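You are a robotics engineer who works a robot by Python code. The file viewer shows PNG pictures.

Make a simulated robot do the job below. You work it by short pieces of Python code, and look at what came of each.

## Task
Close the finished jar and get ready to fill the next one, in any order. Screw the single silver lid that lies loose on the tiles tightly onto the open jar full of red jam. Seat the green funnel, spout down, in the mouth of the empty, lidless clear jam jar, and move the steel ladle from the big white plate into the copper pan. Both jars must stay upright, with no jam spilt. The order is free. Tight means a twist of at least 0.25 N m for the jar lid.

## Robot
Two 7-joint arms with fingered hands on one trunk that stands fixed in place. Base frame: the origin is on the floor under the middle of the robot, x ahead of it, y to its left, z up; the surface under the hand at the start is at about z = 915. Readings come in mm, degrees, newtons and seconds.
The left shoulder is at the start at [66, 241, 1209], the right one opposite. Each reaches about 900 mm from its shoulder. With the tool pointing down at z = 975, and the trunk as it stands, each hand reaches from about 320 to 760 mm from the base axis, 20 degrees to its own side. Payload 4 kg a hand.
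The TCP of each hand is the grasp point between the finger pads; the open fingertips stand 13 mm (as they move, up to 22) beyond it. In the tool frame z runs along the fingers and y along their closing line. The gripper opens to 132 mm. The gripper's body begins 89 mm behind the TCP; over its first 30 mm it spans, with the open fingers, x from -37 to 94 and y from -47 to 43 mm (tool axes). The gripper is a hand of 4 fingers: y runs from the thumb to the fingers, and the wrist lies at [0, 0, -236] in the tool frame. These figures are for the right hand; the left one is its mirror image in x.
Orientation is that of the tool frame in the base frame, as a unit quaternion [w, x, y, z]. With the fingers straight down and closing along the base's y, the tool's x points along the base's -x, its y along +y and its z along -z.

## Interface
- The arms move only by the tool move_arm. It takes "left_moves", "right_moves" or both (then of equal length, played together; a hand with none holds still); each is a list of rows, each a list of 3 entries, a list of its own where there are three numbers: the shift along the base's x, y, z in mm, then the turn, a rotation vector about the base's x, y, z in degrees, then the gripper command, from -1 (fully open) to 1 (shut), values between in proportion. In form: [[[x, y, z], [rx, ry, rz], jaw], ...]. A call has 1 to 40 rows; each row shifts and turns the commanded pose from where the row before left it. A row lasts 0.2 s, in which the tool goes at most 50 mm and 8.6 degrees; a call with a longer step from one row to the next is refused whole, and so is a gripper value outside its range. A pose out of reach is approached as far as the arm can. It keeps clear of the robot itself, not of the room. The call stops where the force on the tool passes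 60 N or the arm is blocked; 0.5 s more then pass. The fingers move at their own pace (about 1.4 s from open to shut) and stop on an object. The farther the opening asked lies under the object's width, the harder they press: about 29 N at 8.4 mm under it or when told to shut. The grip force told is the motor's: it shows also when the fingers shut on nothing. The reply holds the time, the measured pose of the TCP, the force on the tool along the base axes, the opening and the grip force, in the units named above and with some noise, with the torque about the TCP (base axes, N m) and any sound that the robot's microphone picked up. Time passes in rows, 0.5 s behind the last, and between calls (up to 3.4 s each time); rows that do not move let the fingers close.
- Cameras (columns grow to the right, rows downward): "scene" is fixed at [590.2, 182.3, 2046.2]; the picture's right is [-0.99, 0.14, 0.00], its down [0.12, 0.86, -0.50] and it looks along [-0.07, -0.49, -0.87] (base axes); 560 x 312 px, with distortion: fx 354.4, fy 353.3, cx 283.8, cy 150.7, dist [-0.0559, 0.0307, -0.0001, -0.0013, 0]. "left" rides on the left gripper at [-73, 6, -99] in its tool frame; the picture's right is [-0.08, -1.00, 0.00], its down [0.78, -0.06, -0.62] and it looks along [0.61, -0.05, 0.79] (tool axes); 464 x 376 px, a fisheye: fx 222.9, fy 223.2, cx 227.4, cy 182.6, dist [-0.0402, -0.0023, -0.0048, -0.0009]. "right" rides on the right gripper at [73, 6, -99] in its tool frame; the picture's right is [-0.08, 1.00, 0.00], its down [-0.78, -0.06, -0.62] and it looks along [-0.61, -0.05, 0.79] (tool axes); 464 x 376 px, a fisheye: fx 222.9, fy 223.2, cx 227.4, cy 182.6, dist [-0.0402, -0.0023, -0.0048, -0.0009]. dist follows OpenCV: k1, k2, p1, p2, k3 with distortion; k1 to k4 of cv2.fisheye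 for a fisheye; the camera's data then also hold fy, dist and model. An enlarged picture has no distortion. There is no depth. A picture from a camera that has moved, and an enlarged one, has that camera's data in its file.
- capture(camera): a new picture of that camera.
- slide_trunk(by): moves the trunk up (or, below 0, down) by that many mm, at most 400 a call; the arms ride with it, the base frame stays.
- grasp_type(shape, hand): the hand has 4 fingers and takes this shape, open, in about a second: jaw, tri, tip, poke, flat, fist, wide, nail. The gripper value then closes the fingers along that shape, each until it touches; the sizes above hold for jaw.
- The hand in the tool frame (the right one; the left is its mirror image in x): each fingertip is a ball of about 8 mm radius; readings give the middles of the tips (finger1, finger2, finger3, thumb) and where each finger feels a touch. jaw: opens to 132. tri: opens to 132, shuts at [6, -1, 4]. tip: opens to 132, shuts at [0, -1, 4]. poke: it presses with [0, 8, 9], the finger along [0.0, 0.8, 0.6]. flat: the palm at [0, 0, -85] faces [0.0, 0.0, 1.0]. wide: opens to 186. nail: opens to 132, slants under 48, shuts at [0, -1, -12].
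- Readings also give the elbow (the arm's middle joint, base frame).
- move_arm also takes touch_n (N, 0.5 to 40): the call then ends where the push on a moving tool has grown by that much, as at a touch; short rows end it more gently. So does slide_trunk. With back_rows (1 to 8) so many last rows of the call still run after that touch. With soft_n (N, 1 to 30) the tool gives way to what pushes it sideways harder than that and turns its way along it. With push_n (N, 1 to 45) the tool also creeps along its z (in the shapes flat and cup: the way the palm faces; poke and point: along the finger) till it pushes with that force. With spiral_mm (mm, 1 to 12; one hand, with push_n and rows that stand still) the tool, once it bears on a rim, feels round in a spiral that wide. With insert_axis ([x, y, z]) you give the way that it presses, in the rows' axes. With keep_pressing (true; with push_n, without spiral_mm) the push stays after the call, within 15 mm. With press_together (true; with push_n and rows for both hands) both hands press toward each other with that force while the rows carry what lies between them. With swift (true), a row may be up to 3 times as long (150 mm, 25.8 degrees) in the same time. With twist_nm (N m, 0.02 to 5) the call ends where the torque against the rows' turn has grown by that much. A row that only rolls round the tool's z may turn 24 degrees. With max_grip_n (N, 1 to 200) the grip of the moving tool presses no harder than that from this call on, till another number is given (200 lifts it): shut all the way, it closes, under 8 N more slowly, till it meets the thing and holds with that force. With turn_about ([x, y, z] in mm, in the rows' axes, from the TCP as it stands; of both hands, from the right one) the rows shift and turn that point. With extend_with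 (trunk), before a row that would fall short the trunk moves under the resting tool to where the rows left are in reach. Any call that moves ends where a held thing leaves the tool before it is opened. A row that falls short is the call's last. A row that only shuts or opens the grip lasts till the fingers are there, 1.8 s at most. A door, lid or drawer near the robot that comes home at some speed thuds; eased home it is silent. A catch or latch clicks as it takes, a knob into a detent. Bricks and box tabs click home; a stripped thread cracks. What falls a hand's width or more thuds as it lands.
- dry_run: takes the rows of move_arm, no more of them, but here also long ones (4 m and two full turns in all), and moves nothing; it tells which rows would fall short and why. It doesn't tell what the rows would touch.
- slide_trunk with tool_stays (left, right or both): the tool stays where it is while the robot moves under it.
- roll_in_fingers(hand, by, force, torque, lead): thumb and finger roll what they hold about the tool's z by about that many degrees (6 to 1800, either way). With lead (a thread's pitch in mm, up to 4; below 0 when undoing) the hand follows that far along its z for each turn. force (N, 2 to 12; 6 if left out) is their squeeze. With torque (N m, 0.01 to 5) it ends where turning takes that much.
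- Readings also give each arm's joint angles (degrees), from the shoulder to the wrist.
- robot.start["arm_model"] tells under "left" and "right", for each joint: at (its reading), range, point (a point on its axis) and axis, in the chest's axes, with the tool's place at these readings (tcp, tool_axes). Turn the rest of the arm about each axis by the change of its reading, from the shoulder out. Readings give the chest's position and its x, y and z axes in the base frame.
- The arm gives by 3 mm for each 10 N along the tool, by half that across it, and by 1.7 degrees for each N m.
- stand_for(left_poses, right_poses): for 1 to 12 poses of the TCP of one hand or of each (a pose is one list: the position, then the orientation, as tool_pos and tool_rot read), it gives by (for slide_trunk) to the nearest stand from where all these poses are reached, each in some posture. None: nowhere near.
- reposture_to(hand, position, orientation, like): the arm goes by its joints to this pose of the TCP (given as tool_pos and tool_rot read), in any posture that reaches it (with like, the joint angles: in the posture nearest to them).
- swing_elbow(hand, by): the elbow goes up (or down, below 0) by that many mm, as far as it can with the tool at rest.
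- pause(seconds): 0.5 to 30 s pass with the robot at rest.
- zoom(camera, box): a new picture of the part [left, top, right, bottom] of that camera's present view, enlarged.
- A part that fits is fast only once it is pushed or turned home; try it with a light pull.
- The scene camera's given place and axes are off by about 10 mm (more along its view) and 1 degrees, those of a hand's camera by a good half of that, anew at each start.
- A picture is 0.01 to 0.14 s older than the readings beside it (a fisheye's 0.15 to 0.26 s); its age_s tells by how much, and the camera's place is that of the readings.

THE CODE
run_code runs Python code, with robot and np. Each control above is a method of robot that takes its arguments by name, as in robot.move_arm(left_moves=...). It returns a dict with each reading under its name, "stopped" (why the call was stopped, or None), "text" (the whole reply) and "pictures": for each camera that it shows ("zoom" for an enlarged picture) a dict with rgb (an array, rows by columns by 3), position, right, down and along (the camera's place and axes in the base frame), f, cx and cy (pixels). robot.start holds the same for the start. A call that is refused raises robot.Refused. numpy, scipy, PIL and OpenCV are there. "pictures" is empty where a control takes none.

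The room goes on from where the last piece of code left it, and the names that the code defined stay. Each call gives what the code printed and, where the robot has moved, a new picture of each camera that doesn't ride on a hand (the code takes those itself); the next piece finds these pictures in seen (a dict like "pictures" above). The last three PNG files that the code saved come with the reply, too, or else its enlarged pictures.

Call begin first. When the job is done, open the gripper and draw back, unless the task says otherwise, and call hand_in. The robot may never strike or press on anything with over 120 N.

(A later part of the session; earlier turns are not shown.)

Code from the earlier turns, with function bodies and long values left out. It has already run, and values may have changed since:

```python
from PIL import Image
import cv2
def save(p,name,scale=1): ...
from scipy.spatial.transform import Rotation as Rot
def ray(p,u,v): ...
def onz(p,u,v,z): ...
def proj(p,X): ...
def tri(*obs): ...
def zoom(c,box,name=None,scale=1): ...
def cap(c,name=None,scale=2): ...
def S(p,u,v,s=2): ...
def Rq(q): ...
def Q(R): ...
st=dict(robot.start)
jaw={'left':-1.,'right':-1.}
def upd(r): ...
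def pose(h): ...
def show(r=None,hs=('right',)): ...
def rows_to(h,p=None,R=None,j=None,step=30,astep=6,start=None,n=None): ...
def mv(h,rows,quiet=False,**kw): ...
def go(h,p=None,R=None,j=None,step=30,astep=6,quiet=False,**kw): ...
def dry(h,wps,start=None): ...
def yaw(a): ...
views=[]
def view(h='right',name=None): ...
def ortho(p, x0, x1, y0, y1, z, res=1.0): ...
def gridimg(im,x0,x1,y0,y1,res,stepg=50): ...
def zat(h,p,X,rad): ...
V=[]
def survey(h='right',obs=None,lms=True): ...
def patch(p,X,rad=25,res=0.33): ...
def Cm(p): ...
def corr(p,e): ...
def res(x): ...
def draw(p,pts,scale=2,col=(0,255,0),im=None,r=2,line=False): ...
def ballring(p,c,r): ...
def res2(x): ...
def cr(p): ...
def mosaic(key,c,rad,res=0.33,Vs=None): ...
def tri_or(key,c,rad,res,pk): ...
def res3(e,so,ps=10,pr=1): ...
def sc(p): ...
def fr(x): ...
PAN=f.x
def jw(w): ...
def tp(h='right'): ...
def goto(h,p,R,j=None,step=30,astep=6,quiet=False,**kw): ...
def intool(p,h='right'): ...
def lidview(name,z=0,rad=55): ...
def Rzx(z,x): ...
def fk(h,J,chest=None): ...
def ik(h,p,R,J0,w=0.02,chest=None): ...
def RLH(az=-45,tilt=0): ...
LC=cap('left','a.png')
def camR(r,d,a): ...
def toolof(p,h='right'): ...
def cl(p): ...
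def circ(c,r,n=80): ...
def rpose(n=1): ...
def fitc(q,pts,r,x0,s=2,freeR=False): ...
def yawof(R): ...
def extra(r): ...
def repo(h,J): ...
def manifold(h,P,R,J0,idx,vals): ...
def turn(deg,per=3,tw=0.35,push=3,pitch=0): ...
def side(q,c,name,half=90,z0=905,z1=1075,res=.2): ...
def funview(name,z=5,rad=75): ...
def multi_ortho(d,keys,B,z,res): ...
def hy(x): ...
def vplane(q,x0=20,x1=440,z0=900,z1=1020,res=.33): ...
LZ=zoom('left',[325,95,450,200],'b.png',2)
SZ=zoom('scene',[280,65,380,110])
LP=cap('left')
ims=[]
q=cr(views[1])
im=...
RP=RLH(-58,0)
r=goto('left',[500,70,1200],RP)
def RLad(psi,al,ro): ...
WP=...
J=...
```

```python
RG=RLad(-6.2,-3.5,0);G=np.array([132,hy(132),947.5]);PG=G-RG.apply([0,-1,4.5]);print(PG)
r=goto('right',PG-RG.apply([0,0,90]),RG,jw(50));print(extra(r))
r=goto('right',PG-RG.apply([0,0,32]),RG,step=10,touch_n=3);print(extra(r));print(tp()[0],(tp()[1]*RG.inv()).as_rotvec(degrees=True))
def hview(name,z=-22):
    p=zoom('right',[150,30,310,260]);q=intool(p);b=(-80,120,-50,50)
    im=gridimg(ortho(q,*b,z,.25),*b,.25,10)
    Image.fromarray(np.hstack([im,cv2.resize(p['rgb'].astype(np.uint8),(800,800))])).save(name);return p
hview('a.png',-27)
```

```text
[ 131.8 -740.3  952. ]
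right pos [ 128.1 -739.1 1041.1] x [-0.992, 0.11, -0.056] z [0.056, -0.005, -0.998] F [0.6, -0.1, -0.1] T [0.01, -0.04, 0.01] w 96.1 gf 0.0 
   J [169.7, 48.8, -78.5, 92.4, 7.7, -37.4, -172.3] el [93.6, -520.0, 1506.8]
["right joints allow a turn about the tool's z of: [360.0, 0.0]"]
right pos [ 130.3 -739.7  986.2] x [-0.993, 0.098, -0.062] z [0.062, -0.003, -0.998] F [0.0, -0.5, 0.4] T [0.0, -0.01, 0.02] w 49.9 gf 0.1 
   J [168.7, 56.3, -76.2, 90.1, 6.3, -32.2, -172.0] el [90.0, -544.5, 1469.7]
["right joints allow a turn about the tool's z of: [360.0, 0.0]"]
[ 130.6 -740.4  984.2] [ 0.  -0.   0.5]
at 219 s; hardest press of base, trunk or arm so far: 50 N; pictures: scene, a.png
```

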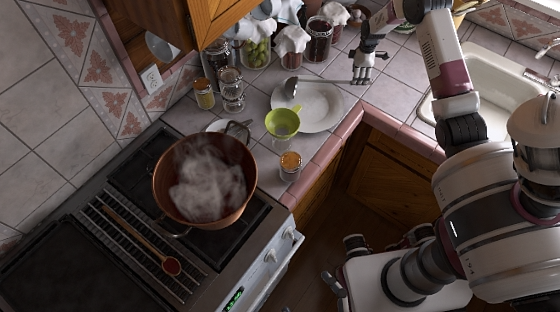

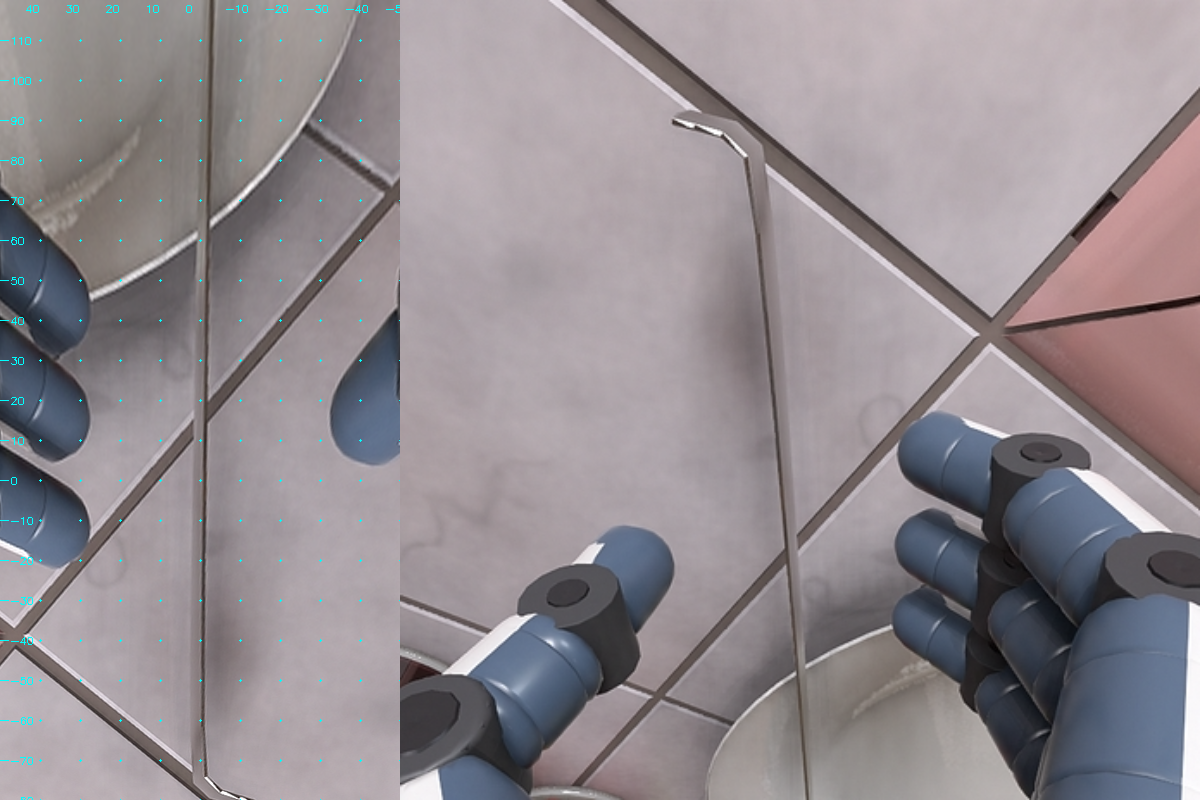

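```python
dz=RG.apply([0,0,1])
r=mv('right',[[(dz*3.25).tolist(),[0,0,0],jw(36)]]*10,touch_n=3);print(extra(r),tp()[0])
LZ=zoom('left',[375,120,455,200],'b.png',2)
r=mv('right',[[[0,0,0],[0,0,0],jw(12)]]*2,quiet=True)
r=mv('right',[[[0,0,0],[0,0,0],1.0]]*5,max_grip_n=200);print(r.get('right_touch'),r['right_fingertips'],r['right_mean force'],extra(r))
HV0=hview('a.png',5)
HB0=cap('right','c.png')
```

```text
right pos [ 133.5 -741.1  952.6] x [-0.993, 0.098, -0.062] z [0.062, -0.003, -0.998] F [-0.7, 0.5, -0.3] T [-0.03, 0.0, 0.02] w 36.2 gf 0.0 
   J [167.2, 60.7, -74.3, 88.1, 5.3, -29.8, -171.3] el [91.4, -556.9, 1448.0]
["right joints allow a turn about the tool's z of: [360.0, 0.0]"] [ 133.3 -739.9  952.5]
right pos [ 133.6 -741.1  953. ] x [-0.993, 0.098, -0.066] z [0.066, -0.003, -0.998] F [0.0, 0.5, 0.1] T [0.03, -0.03, 0.04] w 0.0 gf 29.2 
   J [167.3, 60.7, -74.4, 88.1, 5.3, -29.8, -171.5] el [90.3, -552.1, 1445.4]
[[23.6, 1.9, 4.9], [-0.6, 1.4, 4.2], [-23.4, 1.5, 5.1], [-0.1, -1.2, 3.4]] [[22.8, 7.2, 5.5], [0.4, 7.0, 3.5], [-23.1, 6.0, 5.1], [0.1, -6.7, 3.0]] [-0.05, -0.13, 0.04] ["right joints allow a turn about the tool's z of: [360.0, 0.0]"]
at 225 s; hardest press of base, trunk or arm so far: 50 N; pictures: scene, b.png, a.png, c.png
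```

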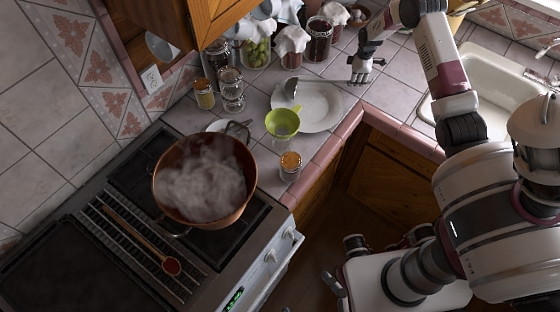

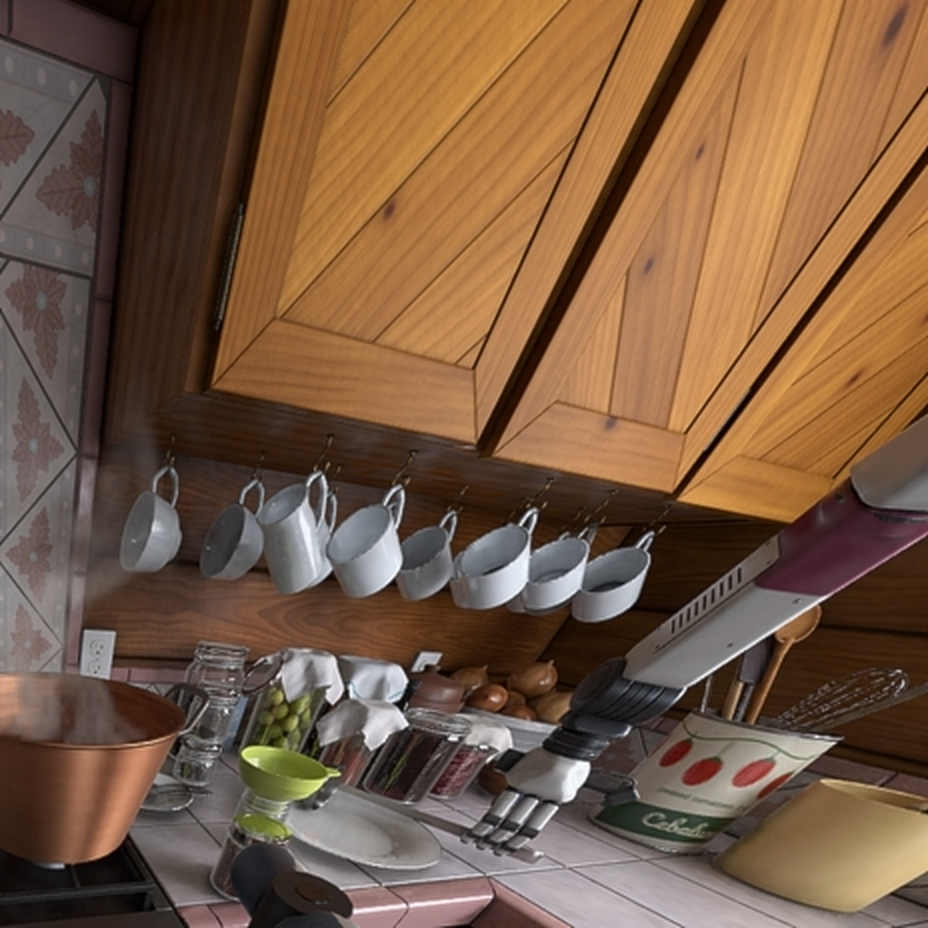

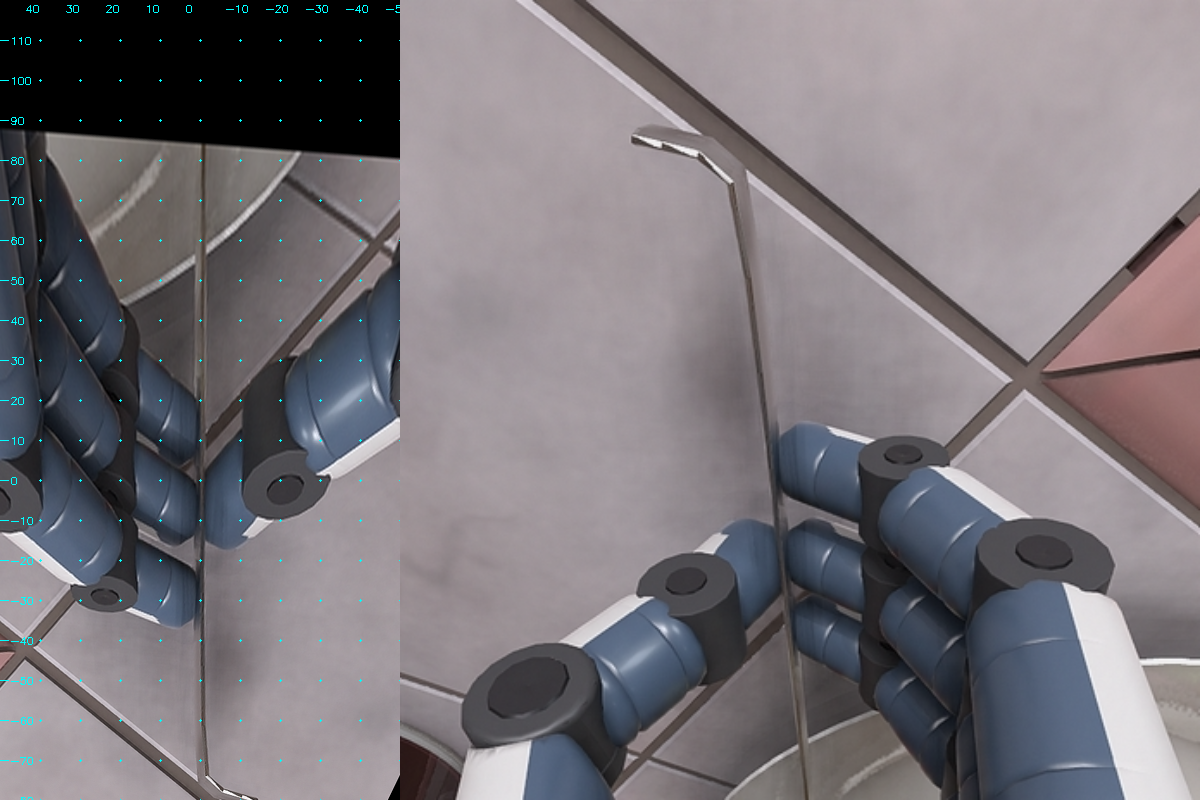

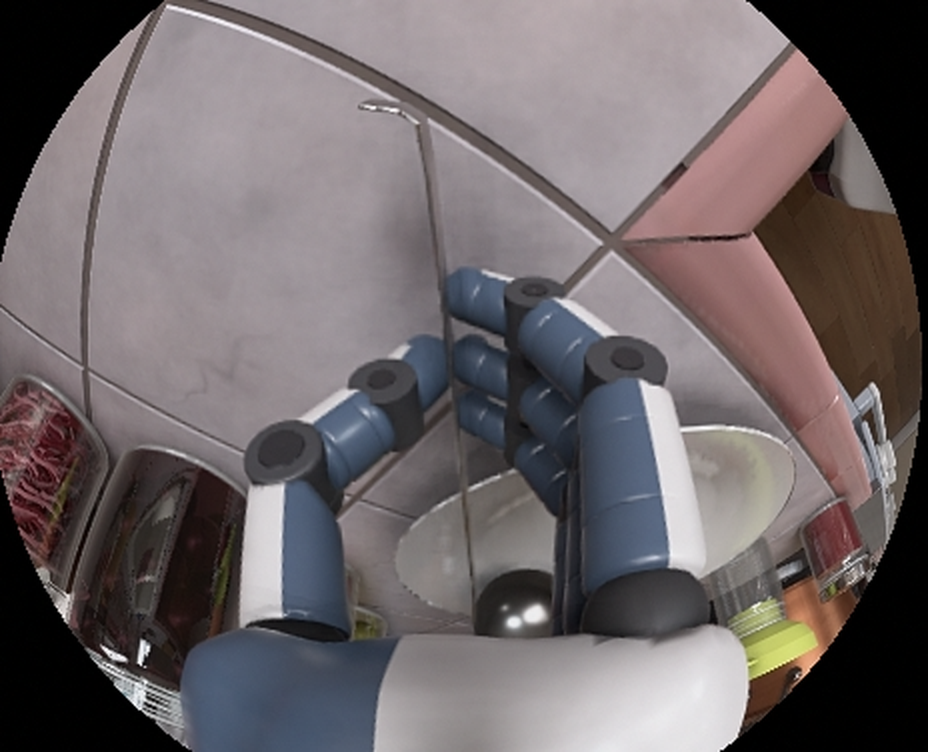

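```python
r=mv('right',[[[0,0,2],[0,0,0],1.0]]*10+[[[0,0,0],[0,0,0],1.0]]*5);print(r.get('right_touch'),r['right_mean force'],extra(r))
HB1=cap('right')
r=upd(robot.pause(seconds=2));print(r['right_mean force'],r['right_torque'])
HB2=cap('right')
Image.fromarray(np.hstack([cv2.resize(p['rgb'][30:330,160:310].astype(np.uint8),None,fx=3,fy=3,interpolation=cv2.INTER_CUBIC) for p in (HB0,HB1,HB2)])).save('a.png')
SZ=zoom('scene',[275,50,385,112],'b.png',2)
```

```text
right pos [ 133.6 -738.6  971.9] x [-0.993, 0.098, -0.06] z [0.06, -0.003, -0.998] F [0.5, 0.0, -1.2] T [0.02, 0.15, 0.06] w 0.0 gf 28.3 
   J [167.9, 57.9, -75.1, 89.4, 5.3, -31.3, -171.1] el [91.8, -546.7, 1459.9]
[[23.6, 1.0, 3.9], [0.3, 1.4, 3.5], [-23.0, 0.8, 5.5], [0.0, -1.1, 3.6]] [0.07, 0.01, -0.57] ["right joints allow a turn about the tool's z of: [360.0, 0.0]"]
[0.05, 0.18, -0.78] [0.02, 0.15, 0.01]
at 230 s; hardest press of base, trunk or arm so far: 50 N; pictures: scene, a.png, b.png
```

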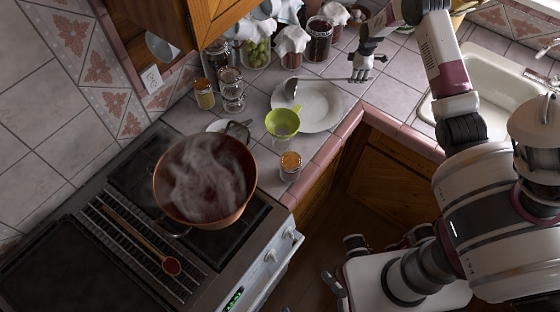

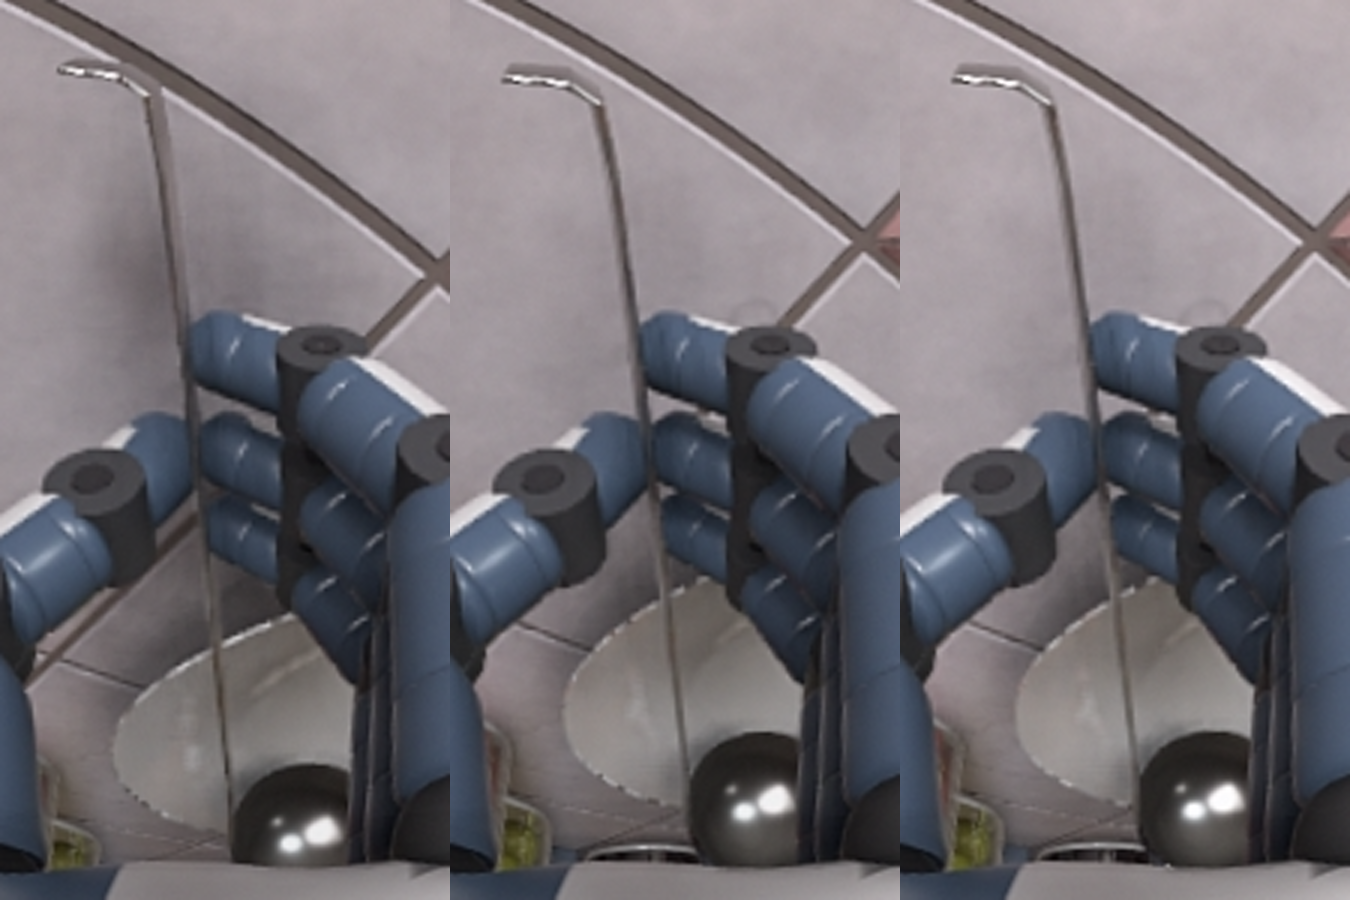

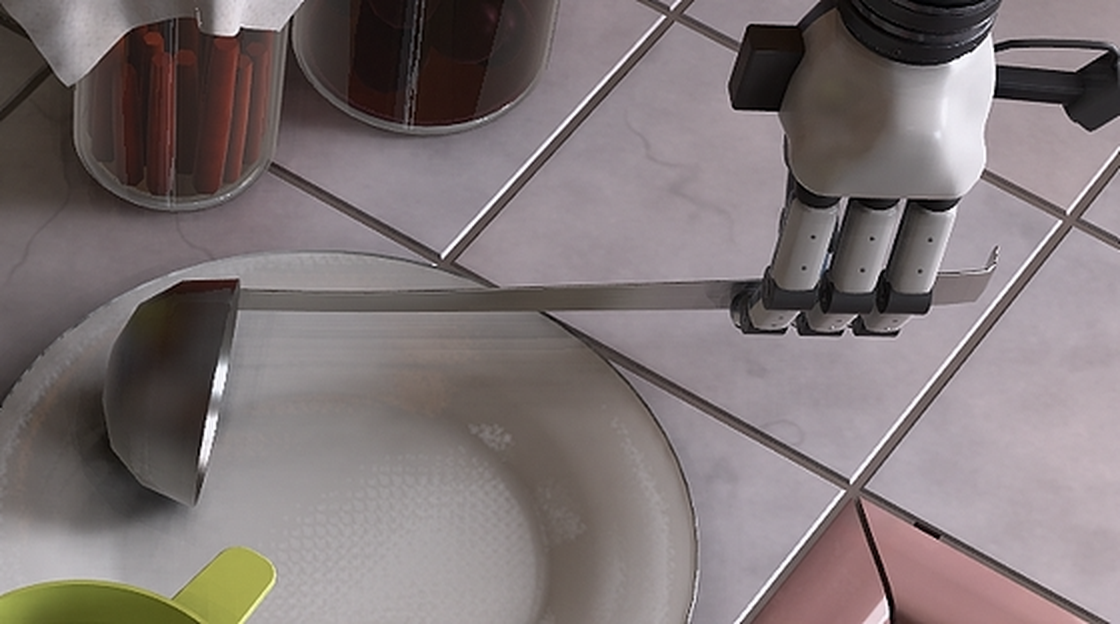

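```python
r=mv('right',[[[0,0,2],[0,0,0],1.0]]*10+[[[0,0,0],[0,0,0],1.0]]*5);print(r.get('right_touch'),r['right_mean force'],extra(r))
HB3=cap('right')
r=upd(robot.pause(seconds=2));print(r['right_mean force'],r['right_torque'],r['right_fingertips'])
HB4=cap('right')
Image.fromarray(np.hstack([cv2.resize(p['rgb'][30:330,160:310].astype(np.uint8),None,fx=3,fy=3,interpolation=cv2.INTER_CUBIC) for p in (HB2,HB3,HB4)])).save('a.png')
SZ=zoom('scene',[275,50,385,112],'b.png',2)
```

```text
right pos [ 133.7 -741.1  992.5] x [-0.993, 0.102, -0.06] z [0.06, -0.007, -0.998] F [-0.6, -0.6, -2.2] T [0.0, 0.32, 0.01] w 0.0 gf 29.1 
   J [168.9, 55.3, -76.1, 90.4, 5.5, -32.8, -170.9] el [90.4, -538.3, 1473.8]
[[22.6, 0.4, 3.3], [-0.9, 0.6, 2.6], [-22.3, 1.1, 5.5], [0.3, -1.0, 4.0]] [0.01, -0.01, -1.19] ["right joints allow a turn about the tool's z of: [360.0, 0.0]"]
[0.01, 0.23, -1.39] [-0.01, 0.3, 0.01] [[22.8, 5.5, 5.3], [0.4, 7.0, 3.5], [-23.1, 6.8, 5.8], [0.1, -6.7, 3.0]]
at 235 s; hardest press of base, trunk or arm so far: 50 N; pictures: scene, a.png, b.png
```

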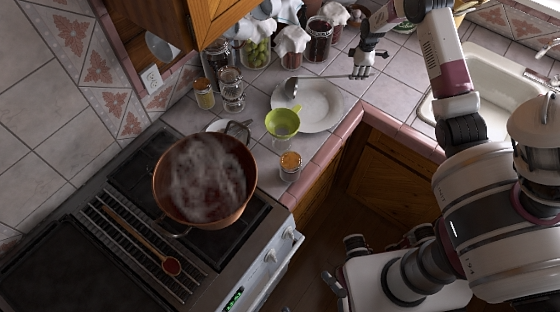

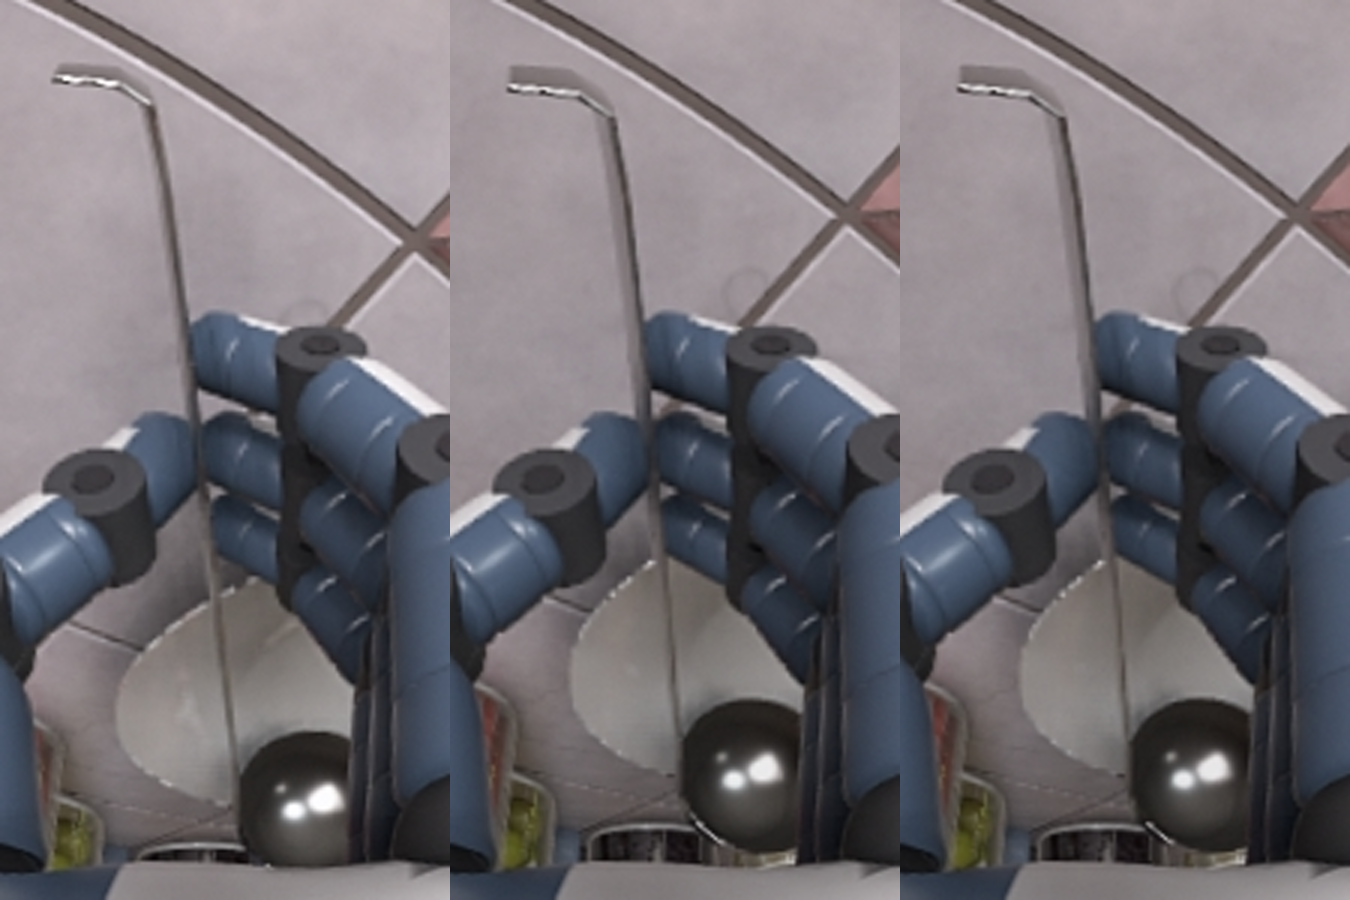

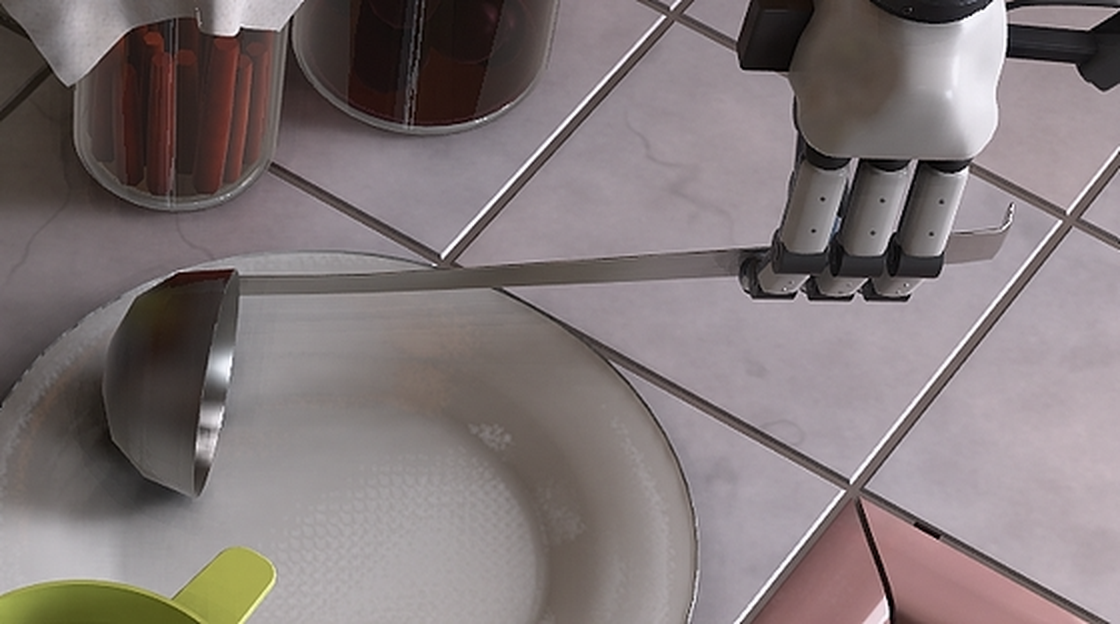

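```python
r=mv('right',[[[0,0,1.5],[0,0,0],1.0]]*10+[[[0,0,0],[0,0,0],1.0]]*5);print(r.get('right_touch'),r['right_mean force'],extra(r))
HB5=cap('right')
r=upd(robot.pause(seconds=4));print(r['right_mean force'],r['right_torque'],r['right_fingertips'])
HB6=cap('right')
Image.fromarray(np.hstack([cv2.resize(p['rgb'][30:330,160:310].astype(np.uint8),None,fx=3,fy=3,interpolation=cv2.INTER_CUBIC) for p in (HB4,HB5,HB6)])).save('a.png')
SZ=zoom('scene',[275,50,385,112],'b.png',2)
```

```text
right pos [ 133.7 -739.5 1007.4] x [-0.993, 0.102, -0.06] z [0.06, -0.007, -0.998] F [-0.5, -0.1, -2.4] T [0.0, 0.31, 0.01] w 0.0 gf 29.2 
   J [169.5, 53.3, -76.7, 91.1, 5.5, -34.2, -170.7] el [90.7, -532.5, 1487.4]
[[23.2, 1.6, 3.6], [-0.4, 0.2, 3.1], [-23.4, 1.5, 4.7], [0.1, -0.9, 4.6]] [0.24, 0.02, -1.77] ["right joints allow a turn about the tool's z of: [360.0, 0.0]"]
[-0.1, -0.06, -1.39] [0.05, 0.32, 0.01] [[22.8, 5.5, 5.3], [0.4, 7.0, 3.5], [-23.1, 5.6, 5.2], [0.1, -6.7, 3.0]]
at 242 s; hardest press of base, trunk or arm so far: 50 N; pictures: scene, a.png, b.png
```

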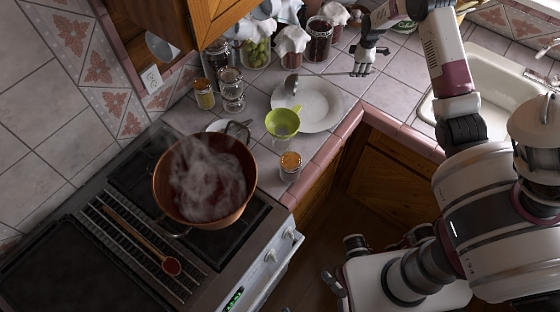

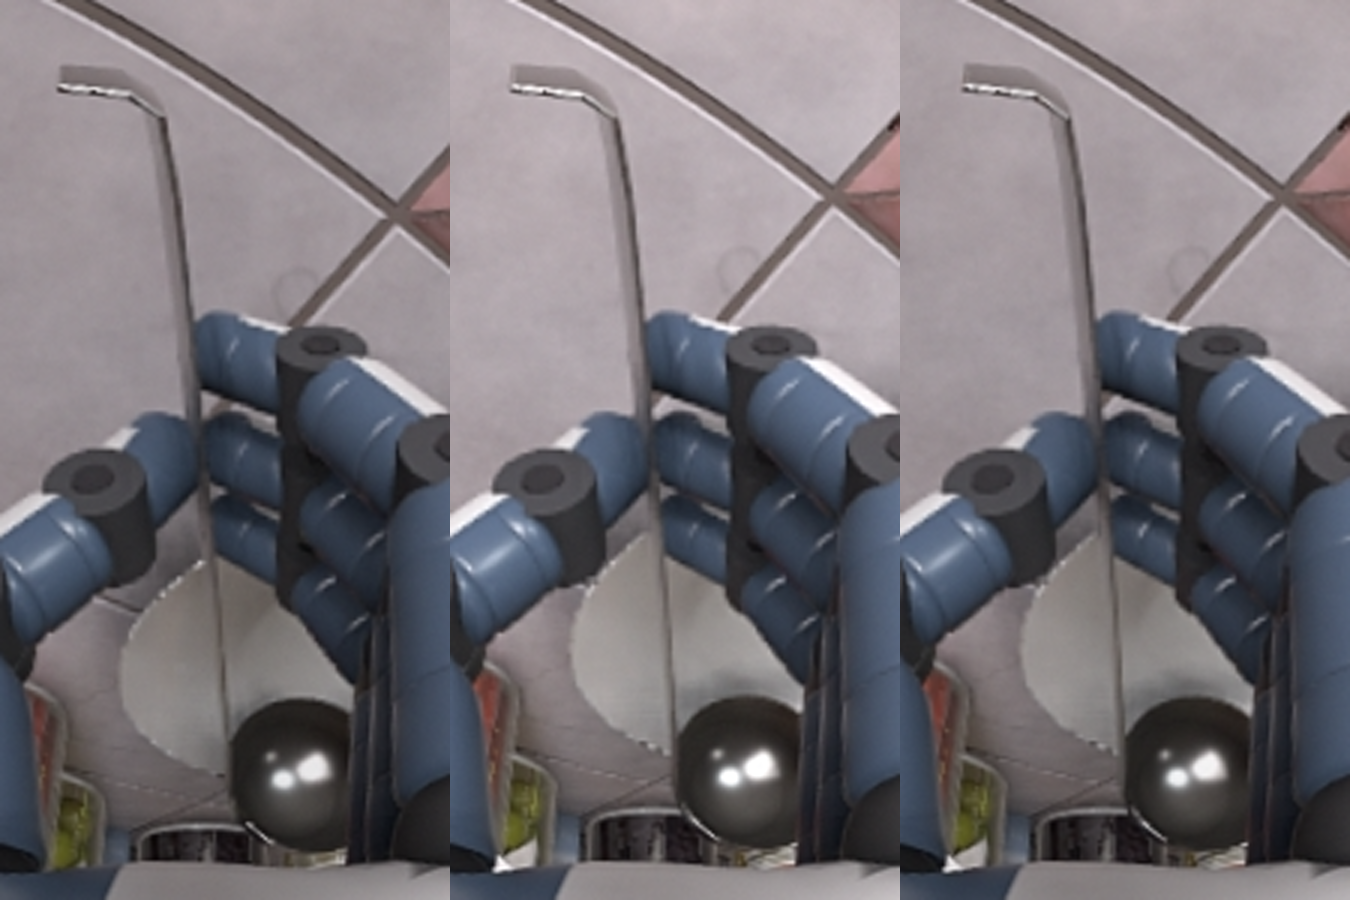

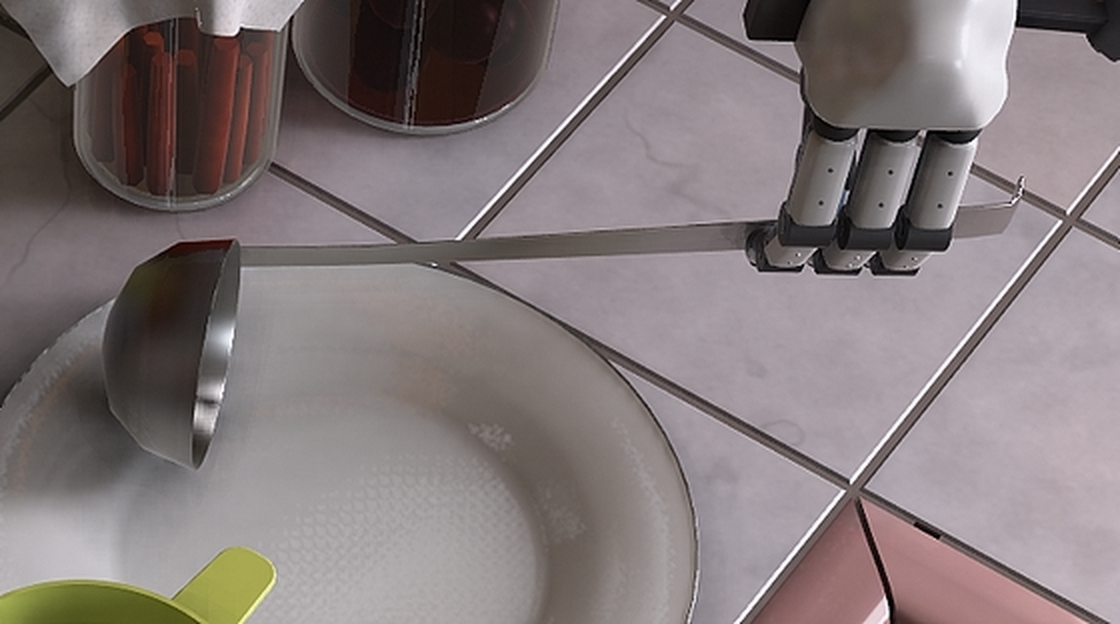

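```python
WP=[([140,-720,1070],(-7,-3.5,3)),([170,-660,1140],(-10,8,22)),([200,-590,1200],(-16,22,42)),([270,-500,1290],(-20,30,60)),([380,-380,1370],(-25,38,78)),([500,-260,1400],(-35,42,88)),([600,-176,1385],(-45,44,90)),([600,-176,1160],(-45,44,90))]
J=np.array(st['right_joint angles'])
for P,a in WP:
    R=RLad(*a);J,e=ik('right',np.array(P,float),R,J);pts=fk('right',J)[0];C=np.array(P)+R.apply([-236,45,0])-[0,0,30]
    print(P,J,round(e,1),'el',pts[3],'wr',pts[5],'bowl',C,round(C[0]-C[1]))
_=dry('right',[(P,RLad(*a)) for P,a in WP])
```

```text
[140, -720, 1070] [ 170.    44.7  -77.8   94.1    8.2  -42.6 -170.7] 0.0 el [  95.4 -504.1 1527.3] wr [ 124.2 -730.5 1305.6] bowl [ 379.1 -704.1 1056.8] 1083
[170, -660, 1140] [ 161.    41.5  -71.    84.2    7.8  -74.8 -159.1] 0.0 el [ 137.  -490.2 1530.9] wr [ 184.7 -752.5 1357. ] bowl [ 409.7 -659.9 1093.8] 1070
[200, -590, 1200] [ 156.1   41.8  -66.6   79.    13.2 -101.1 -144.3] 0.0 el [ 157.3 -491.1 1520.9] wr [ 219.7 -760.2 1362.9] bowl [ 430.4 -621.3 1109.5] 1052
[270, -500, 1290] [ 157.4   33.4  -62.9   87.1   29.5 -115.  -127. ] 0.0 el [ 167.5 -453.1 1554.2] wr [ 255.5 -712.6 1392.4] bowl [ 488.1 -555.4 1175.8] 1043
[380, -380, 1370] [ 160.1   20.5  -52.6  103.8   58.6 -112.2 -104.1] 0.0 el [ 174.5 -384.1 1596.9] wr [ 309.7 -602.3 1408.7] bowl [ 577.1 -461.6 1229.4] 1039
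[500, -260, 1400] [160.1   7.3 -35.2 117.1  91.5 -94.3 -95.6] 0.0 el [ 188.9 -302.5 1618.4] wr [ 369.  -456.7 1406.2] bowl [ 669.2 -376.6 1245.5] 1046
[600, -176, 1385] [153.8  -2.5 -19.9 115.7 118.2 -79.9 -95.8] 0.0 el [ 227.9 -237.  1604.1] wr [ 432.9 -343.2 1385. ] bowl [ 742.1 -318.1 1223.4] 1060
[600, -176, 1160] [ 121.1    3.3  -15.   111.3  125.8  -93.1 -121.2] 0.0 el [ 358.4 -269.2 1460.5] wr [ 432.9 -343.1 1160. ] bowl [ 742.1 -318.1  998.4] 1060
8 every row is in reach
right fingertips at the last pose, as now bent (base frame): [[595.0, -164.0, 1180.0], [606.0, -177.0, 1165.0], [618.0, -188.0, 1148.0], [599.0, -171.0, 1155.0]]
at 242 s; hardest press of base, trunk or arm so far: 50 N; pictures: scene
```

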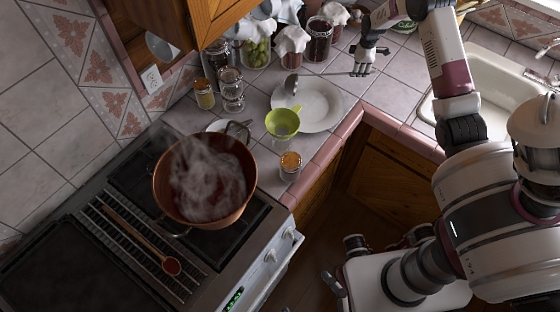

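```python
from scipy.spatial.transform import Slerp
def smooth(h,wps,n,**kw):
    t,R=pose(h);Ps=np.array([t]+[np.array(p,float) for p,_ in wps]);Rs=Rot.concatenate([R]+[r for _,r in wps])
    seg=[np.linalg.norm(Ps[i+1]-Ps[i])+3*np.degrees((Rs[i+1]*Rs[i].inv()).magnitude()) for i in range(len(wps))]
    s_=np.r_[0,np.cumsum(seg)];s_/=s_[-1];u=(1-np.cos(np.linspace(0,np.pi,n+1)))/2
    P=np.stack([np.interp(u,s_,Ps[:,k]) for k in range(3)],1);RR=Slerp(s_,Rs)(np.clip(u,0,1))
    rows=[[(P[i+1]-P[i]).tolist(),(RR[i+1]*RR[i].inv()).as_rotvec(degrees=True).tolist(),jaw[h]] for i in range(n)]
    tx=robot.dry_run(**{h+'_moves':rows})['text']
    if 'every row is in reach' not in tx: print(tx);return None
    r=mv(h,rows,**kw);print(r.get(h+'_touch'),extra(r));return r
def strip(ps,name): Image.fromarray(np.hstack([cv2.resize(p['rgb'][30:330,160:310].astype(np.uint8),None,fx=3,fy=3,interpolation=cv2.INTER_CUBIC) for p in ps])).save(name)
r=smooth('right',[([140,-720,1075],RLad(-7,-3.5,3)),([160,-665,1145],RLad(-10,6,20))],22)
H1=cap('right')
r=smooth('right',[([175,-600,1215],RLad(-15,20,40))],18)
H2=cap('right');strip([HB6,H1,H2],'a.png')
LZ=zoom('left',[300,70,455,200],'b.png',2)
```

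```text
right pos [ 159.6 -664.  1145.5] x [-0.98, 0.17, 0.1] z [-0.033, 0.359, -0.933] F [-0.1, -0.4, -1.4] T [0.02, 0.29, -0.01] w 0.0 gf 28.9 
   J [162.9, 40.2, -73.9, 85.9, 8.9, -72.7, -162.2] el [131.5, -485.9, 1539.5]
[[22.9, 1.7, 3.8], [-0.1, 0.8, 3.3], [-23.1, -0.7, 2.7], [0.1, -1.5, 5.0]] ["right joints allow a turn about the tool's z of: [360.0, -10.0]"]
right pos [ 175.2 -601.  1216. ] x [-0.907, 0.247, 0.342] z [-0.088, 0.684, -0.724] F [1.0, -0.3, -1.2] T [0.03, 0.27, 0.0] w 0.0 gf 29.3 
   J [159.2, 40.2, -71.2, 79.4, 11.0, -100.6, -148.6] el [149.0, -484.5, 1533.4]
[[24.4, 2.8, 4.4], [1.3, 0.6, 3.1], [-22.3, -1.4, 3.4], [-0.4, -2.0, 5.0]] ["right joints allow a turn about the tool's z of: [350.0, -30.0]"]
at 251 s; hardest press of base, trunk or arm so far: 50 N; pictures: scene, a.png, b.png
```

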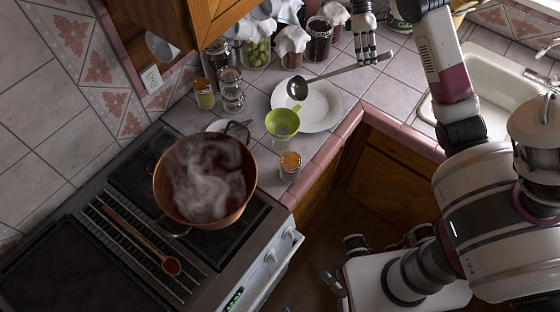

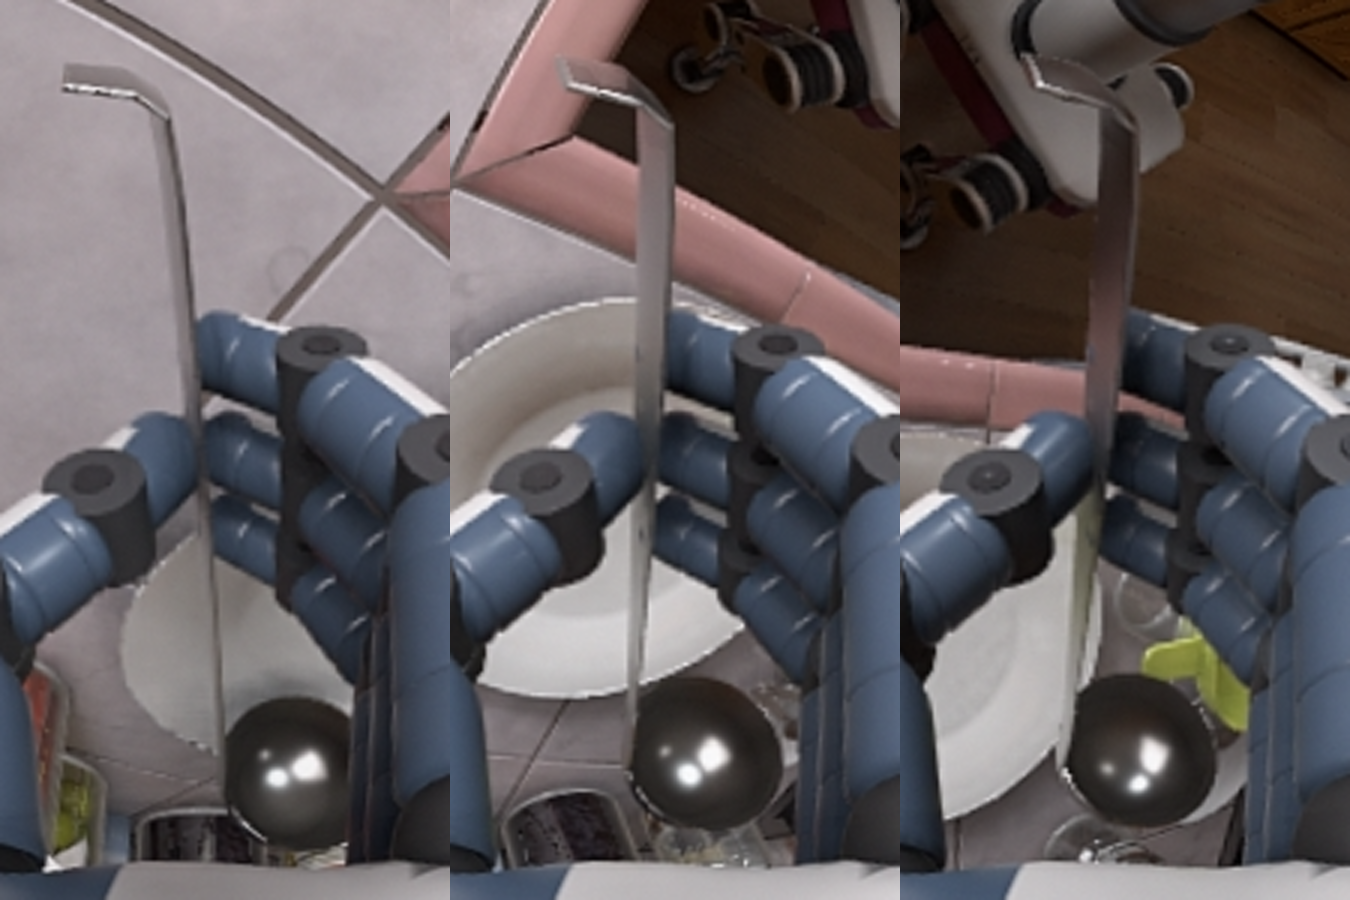

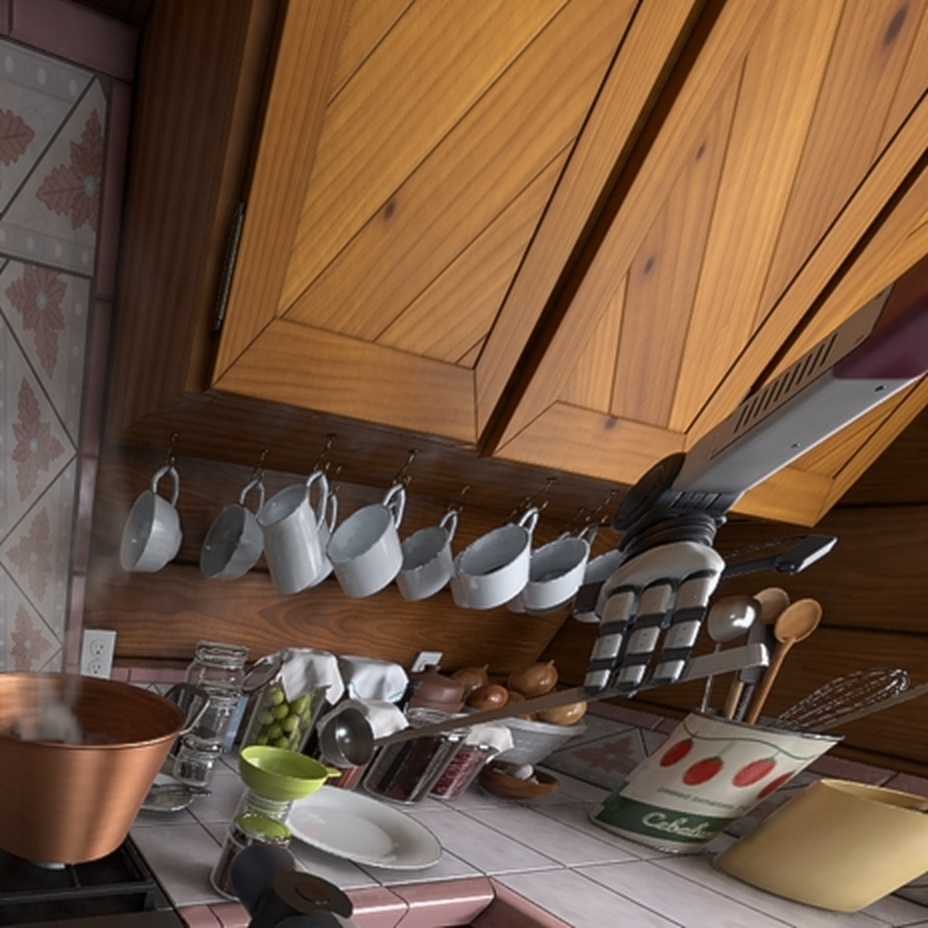

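```python
Z1=zoom('right',[170,40,290,260])
r=upd(robot.pause(seconds=1.5));print(r['right_mean force'],r['right_torque'],r['right_touch'],r['right_fingertips'])
Z2=zoom('right',[170,40,290,260])
Image.fromarray(np.hstack([cv2.resize(p['rgb'][:,80:390].astype(np.uint8),None,fx=2,fy=2,interpolation=cv2.INTER_CUBIC) for p in (Z1,Z2)])).save('a.png')
t,R=tp();u,v=proj(sc(seen['scene']),t)[0];print(u,v)
SZ=zoom('scene',[u-35,u*0+v-25,u+35,v+20],'b.png',2)
```

```text
[-0.08, 0.06, -1.4] [0.02, 0.25, -0.02] [[23.5, 3.3, 3.3], [1.0, 1.2, 3.1], [-22.5, -2.1, 3.2], [-1.3, -1.9, 4.7]] [[23.3, 7.7, 4.9], [-0.1, 6.2, 3.6], [-23.1, 3.3, 4.0], [-0.6, -8.8, 2.7]]
368.01723519741245 60.71027379636719
at 252 s; hardest press of base, trunk or arm so far: 50 N; pictures: scene, a.png, b.png
```

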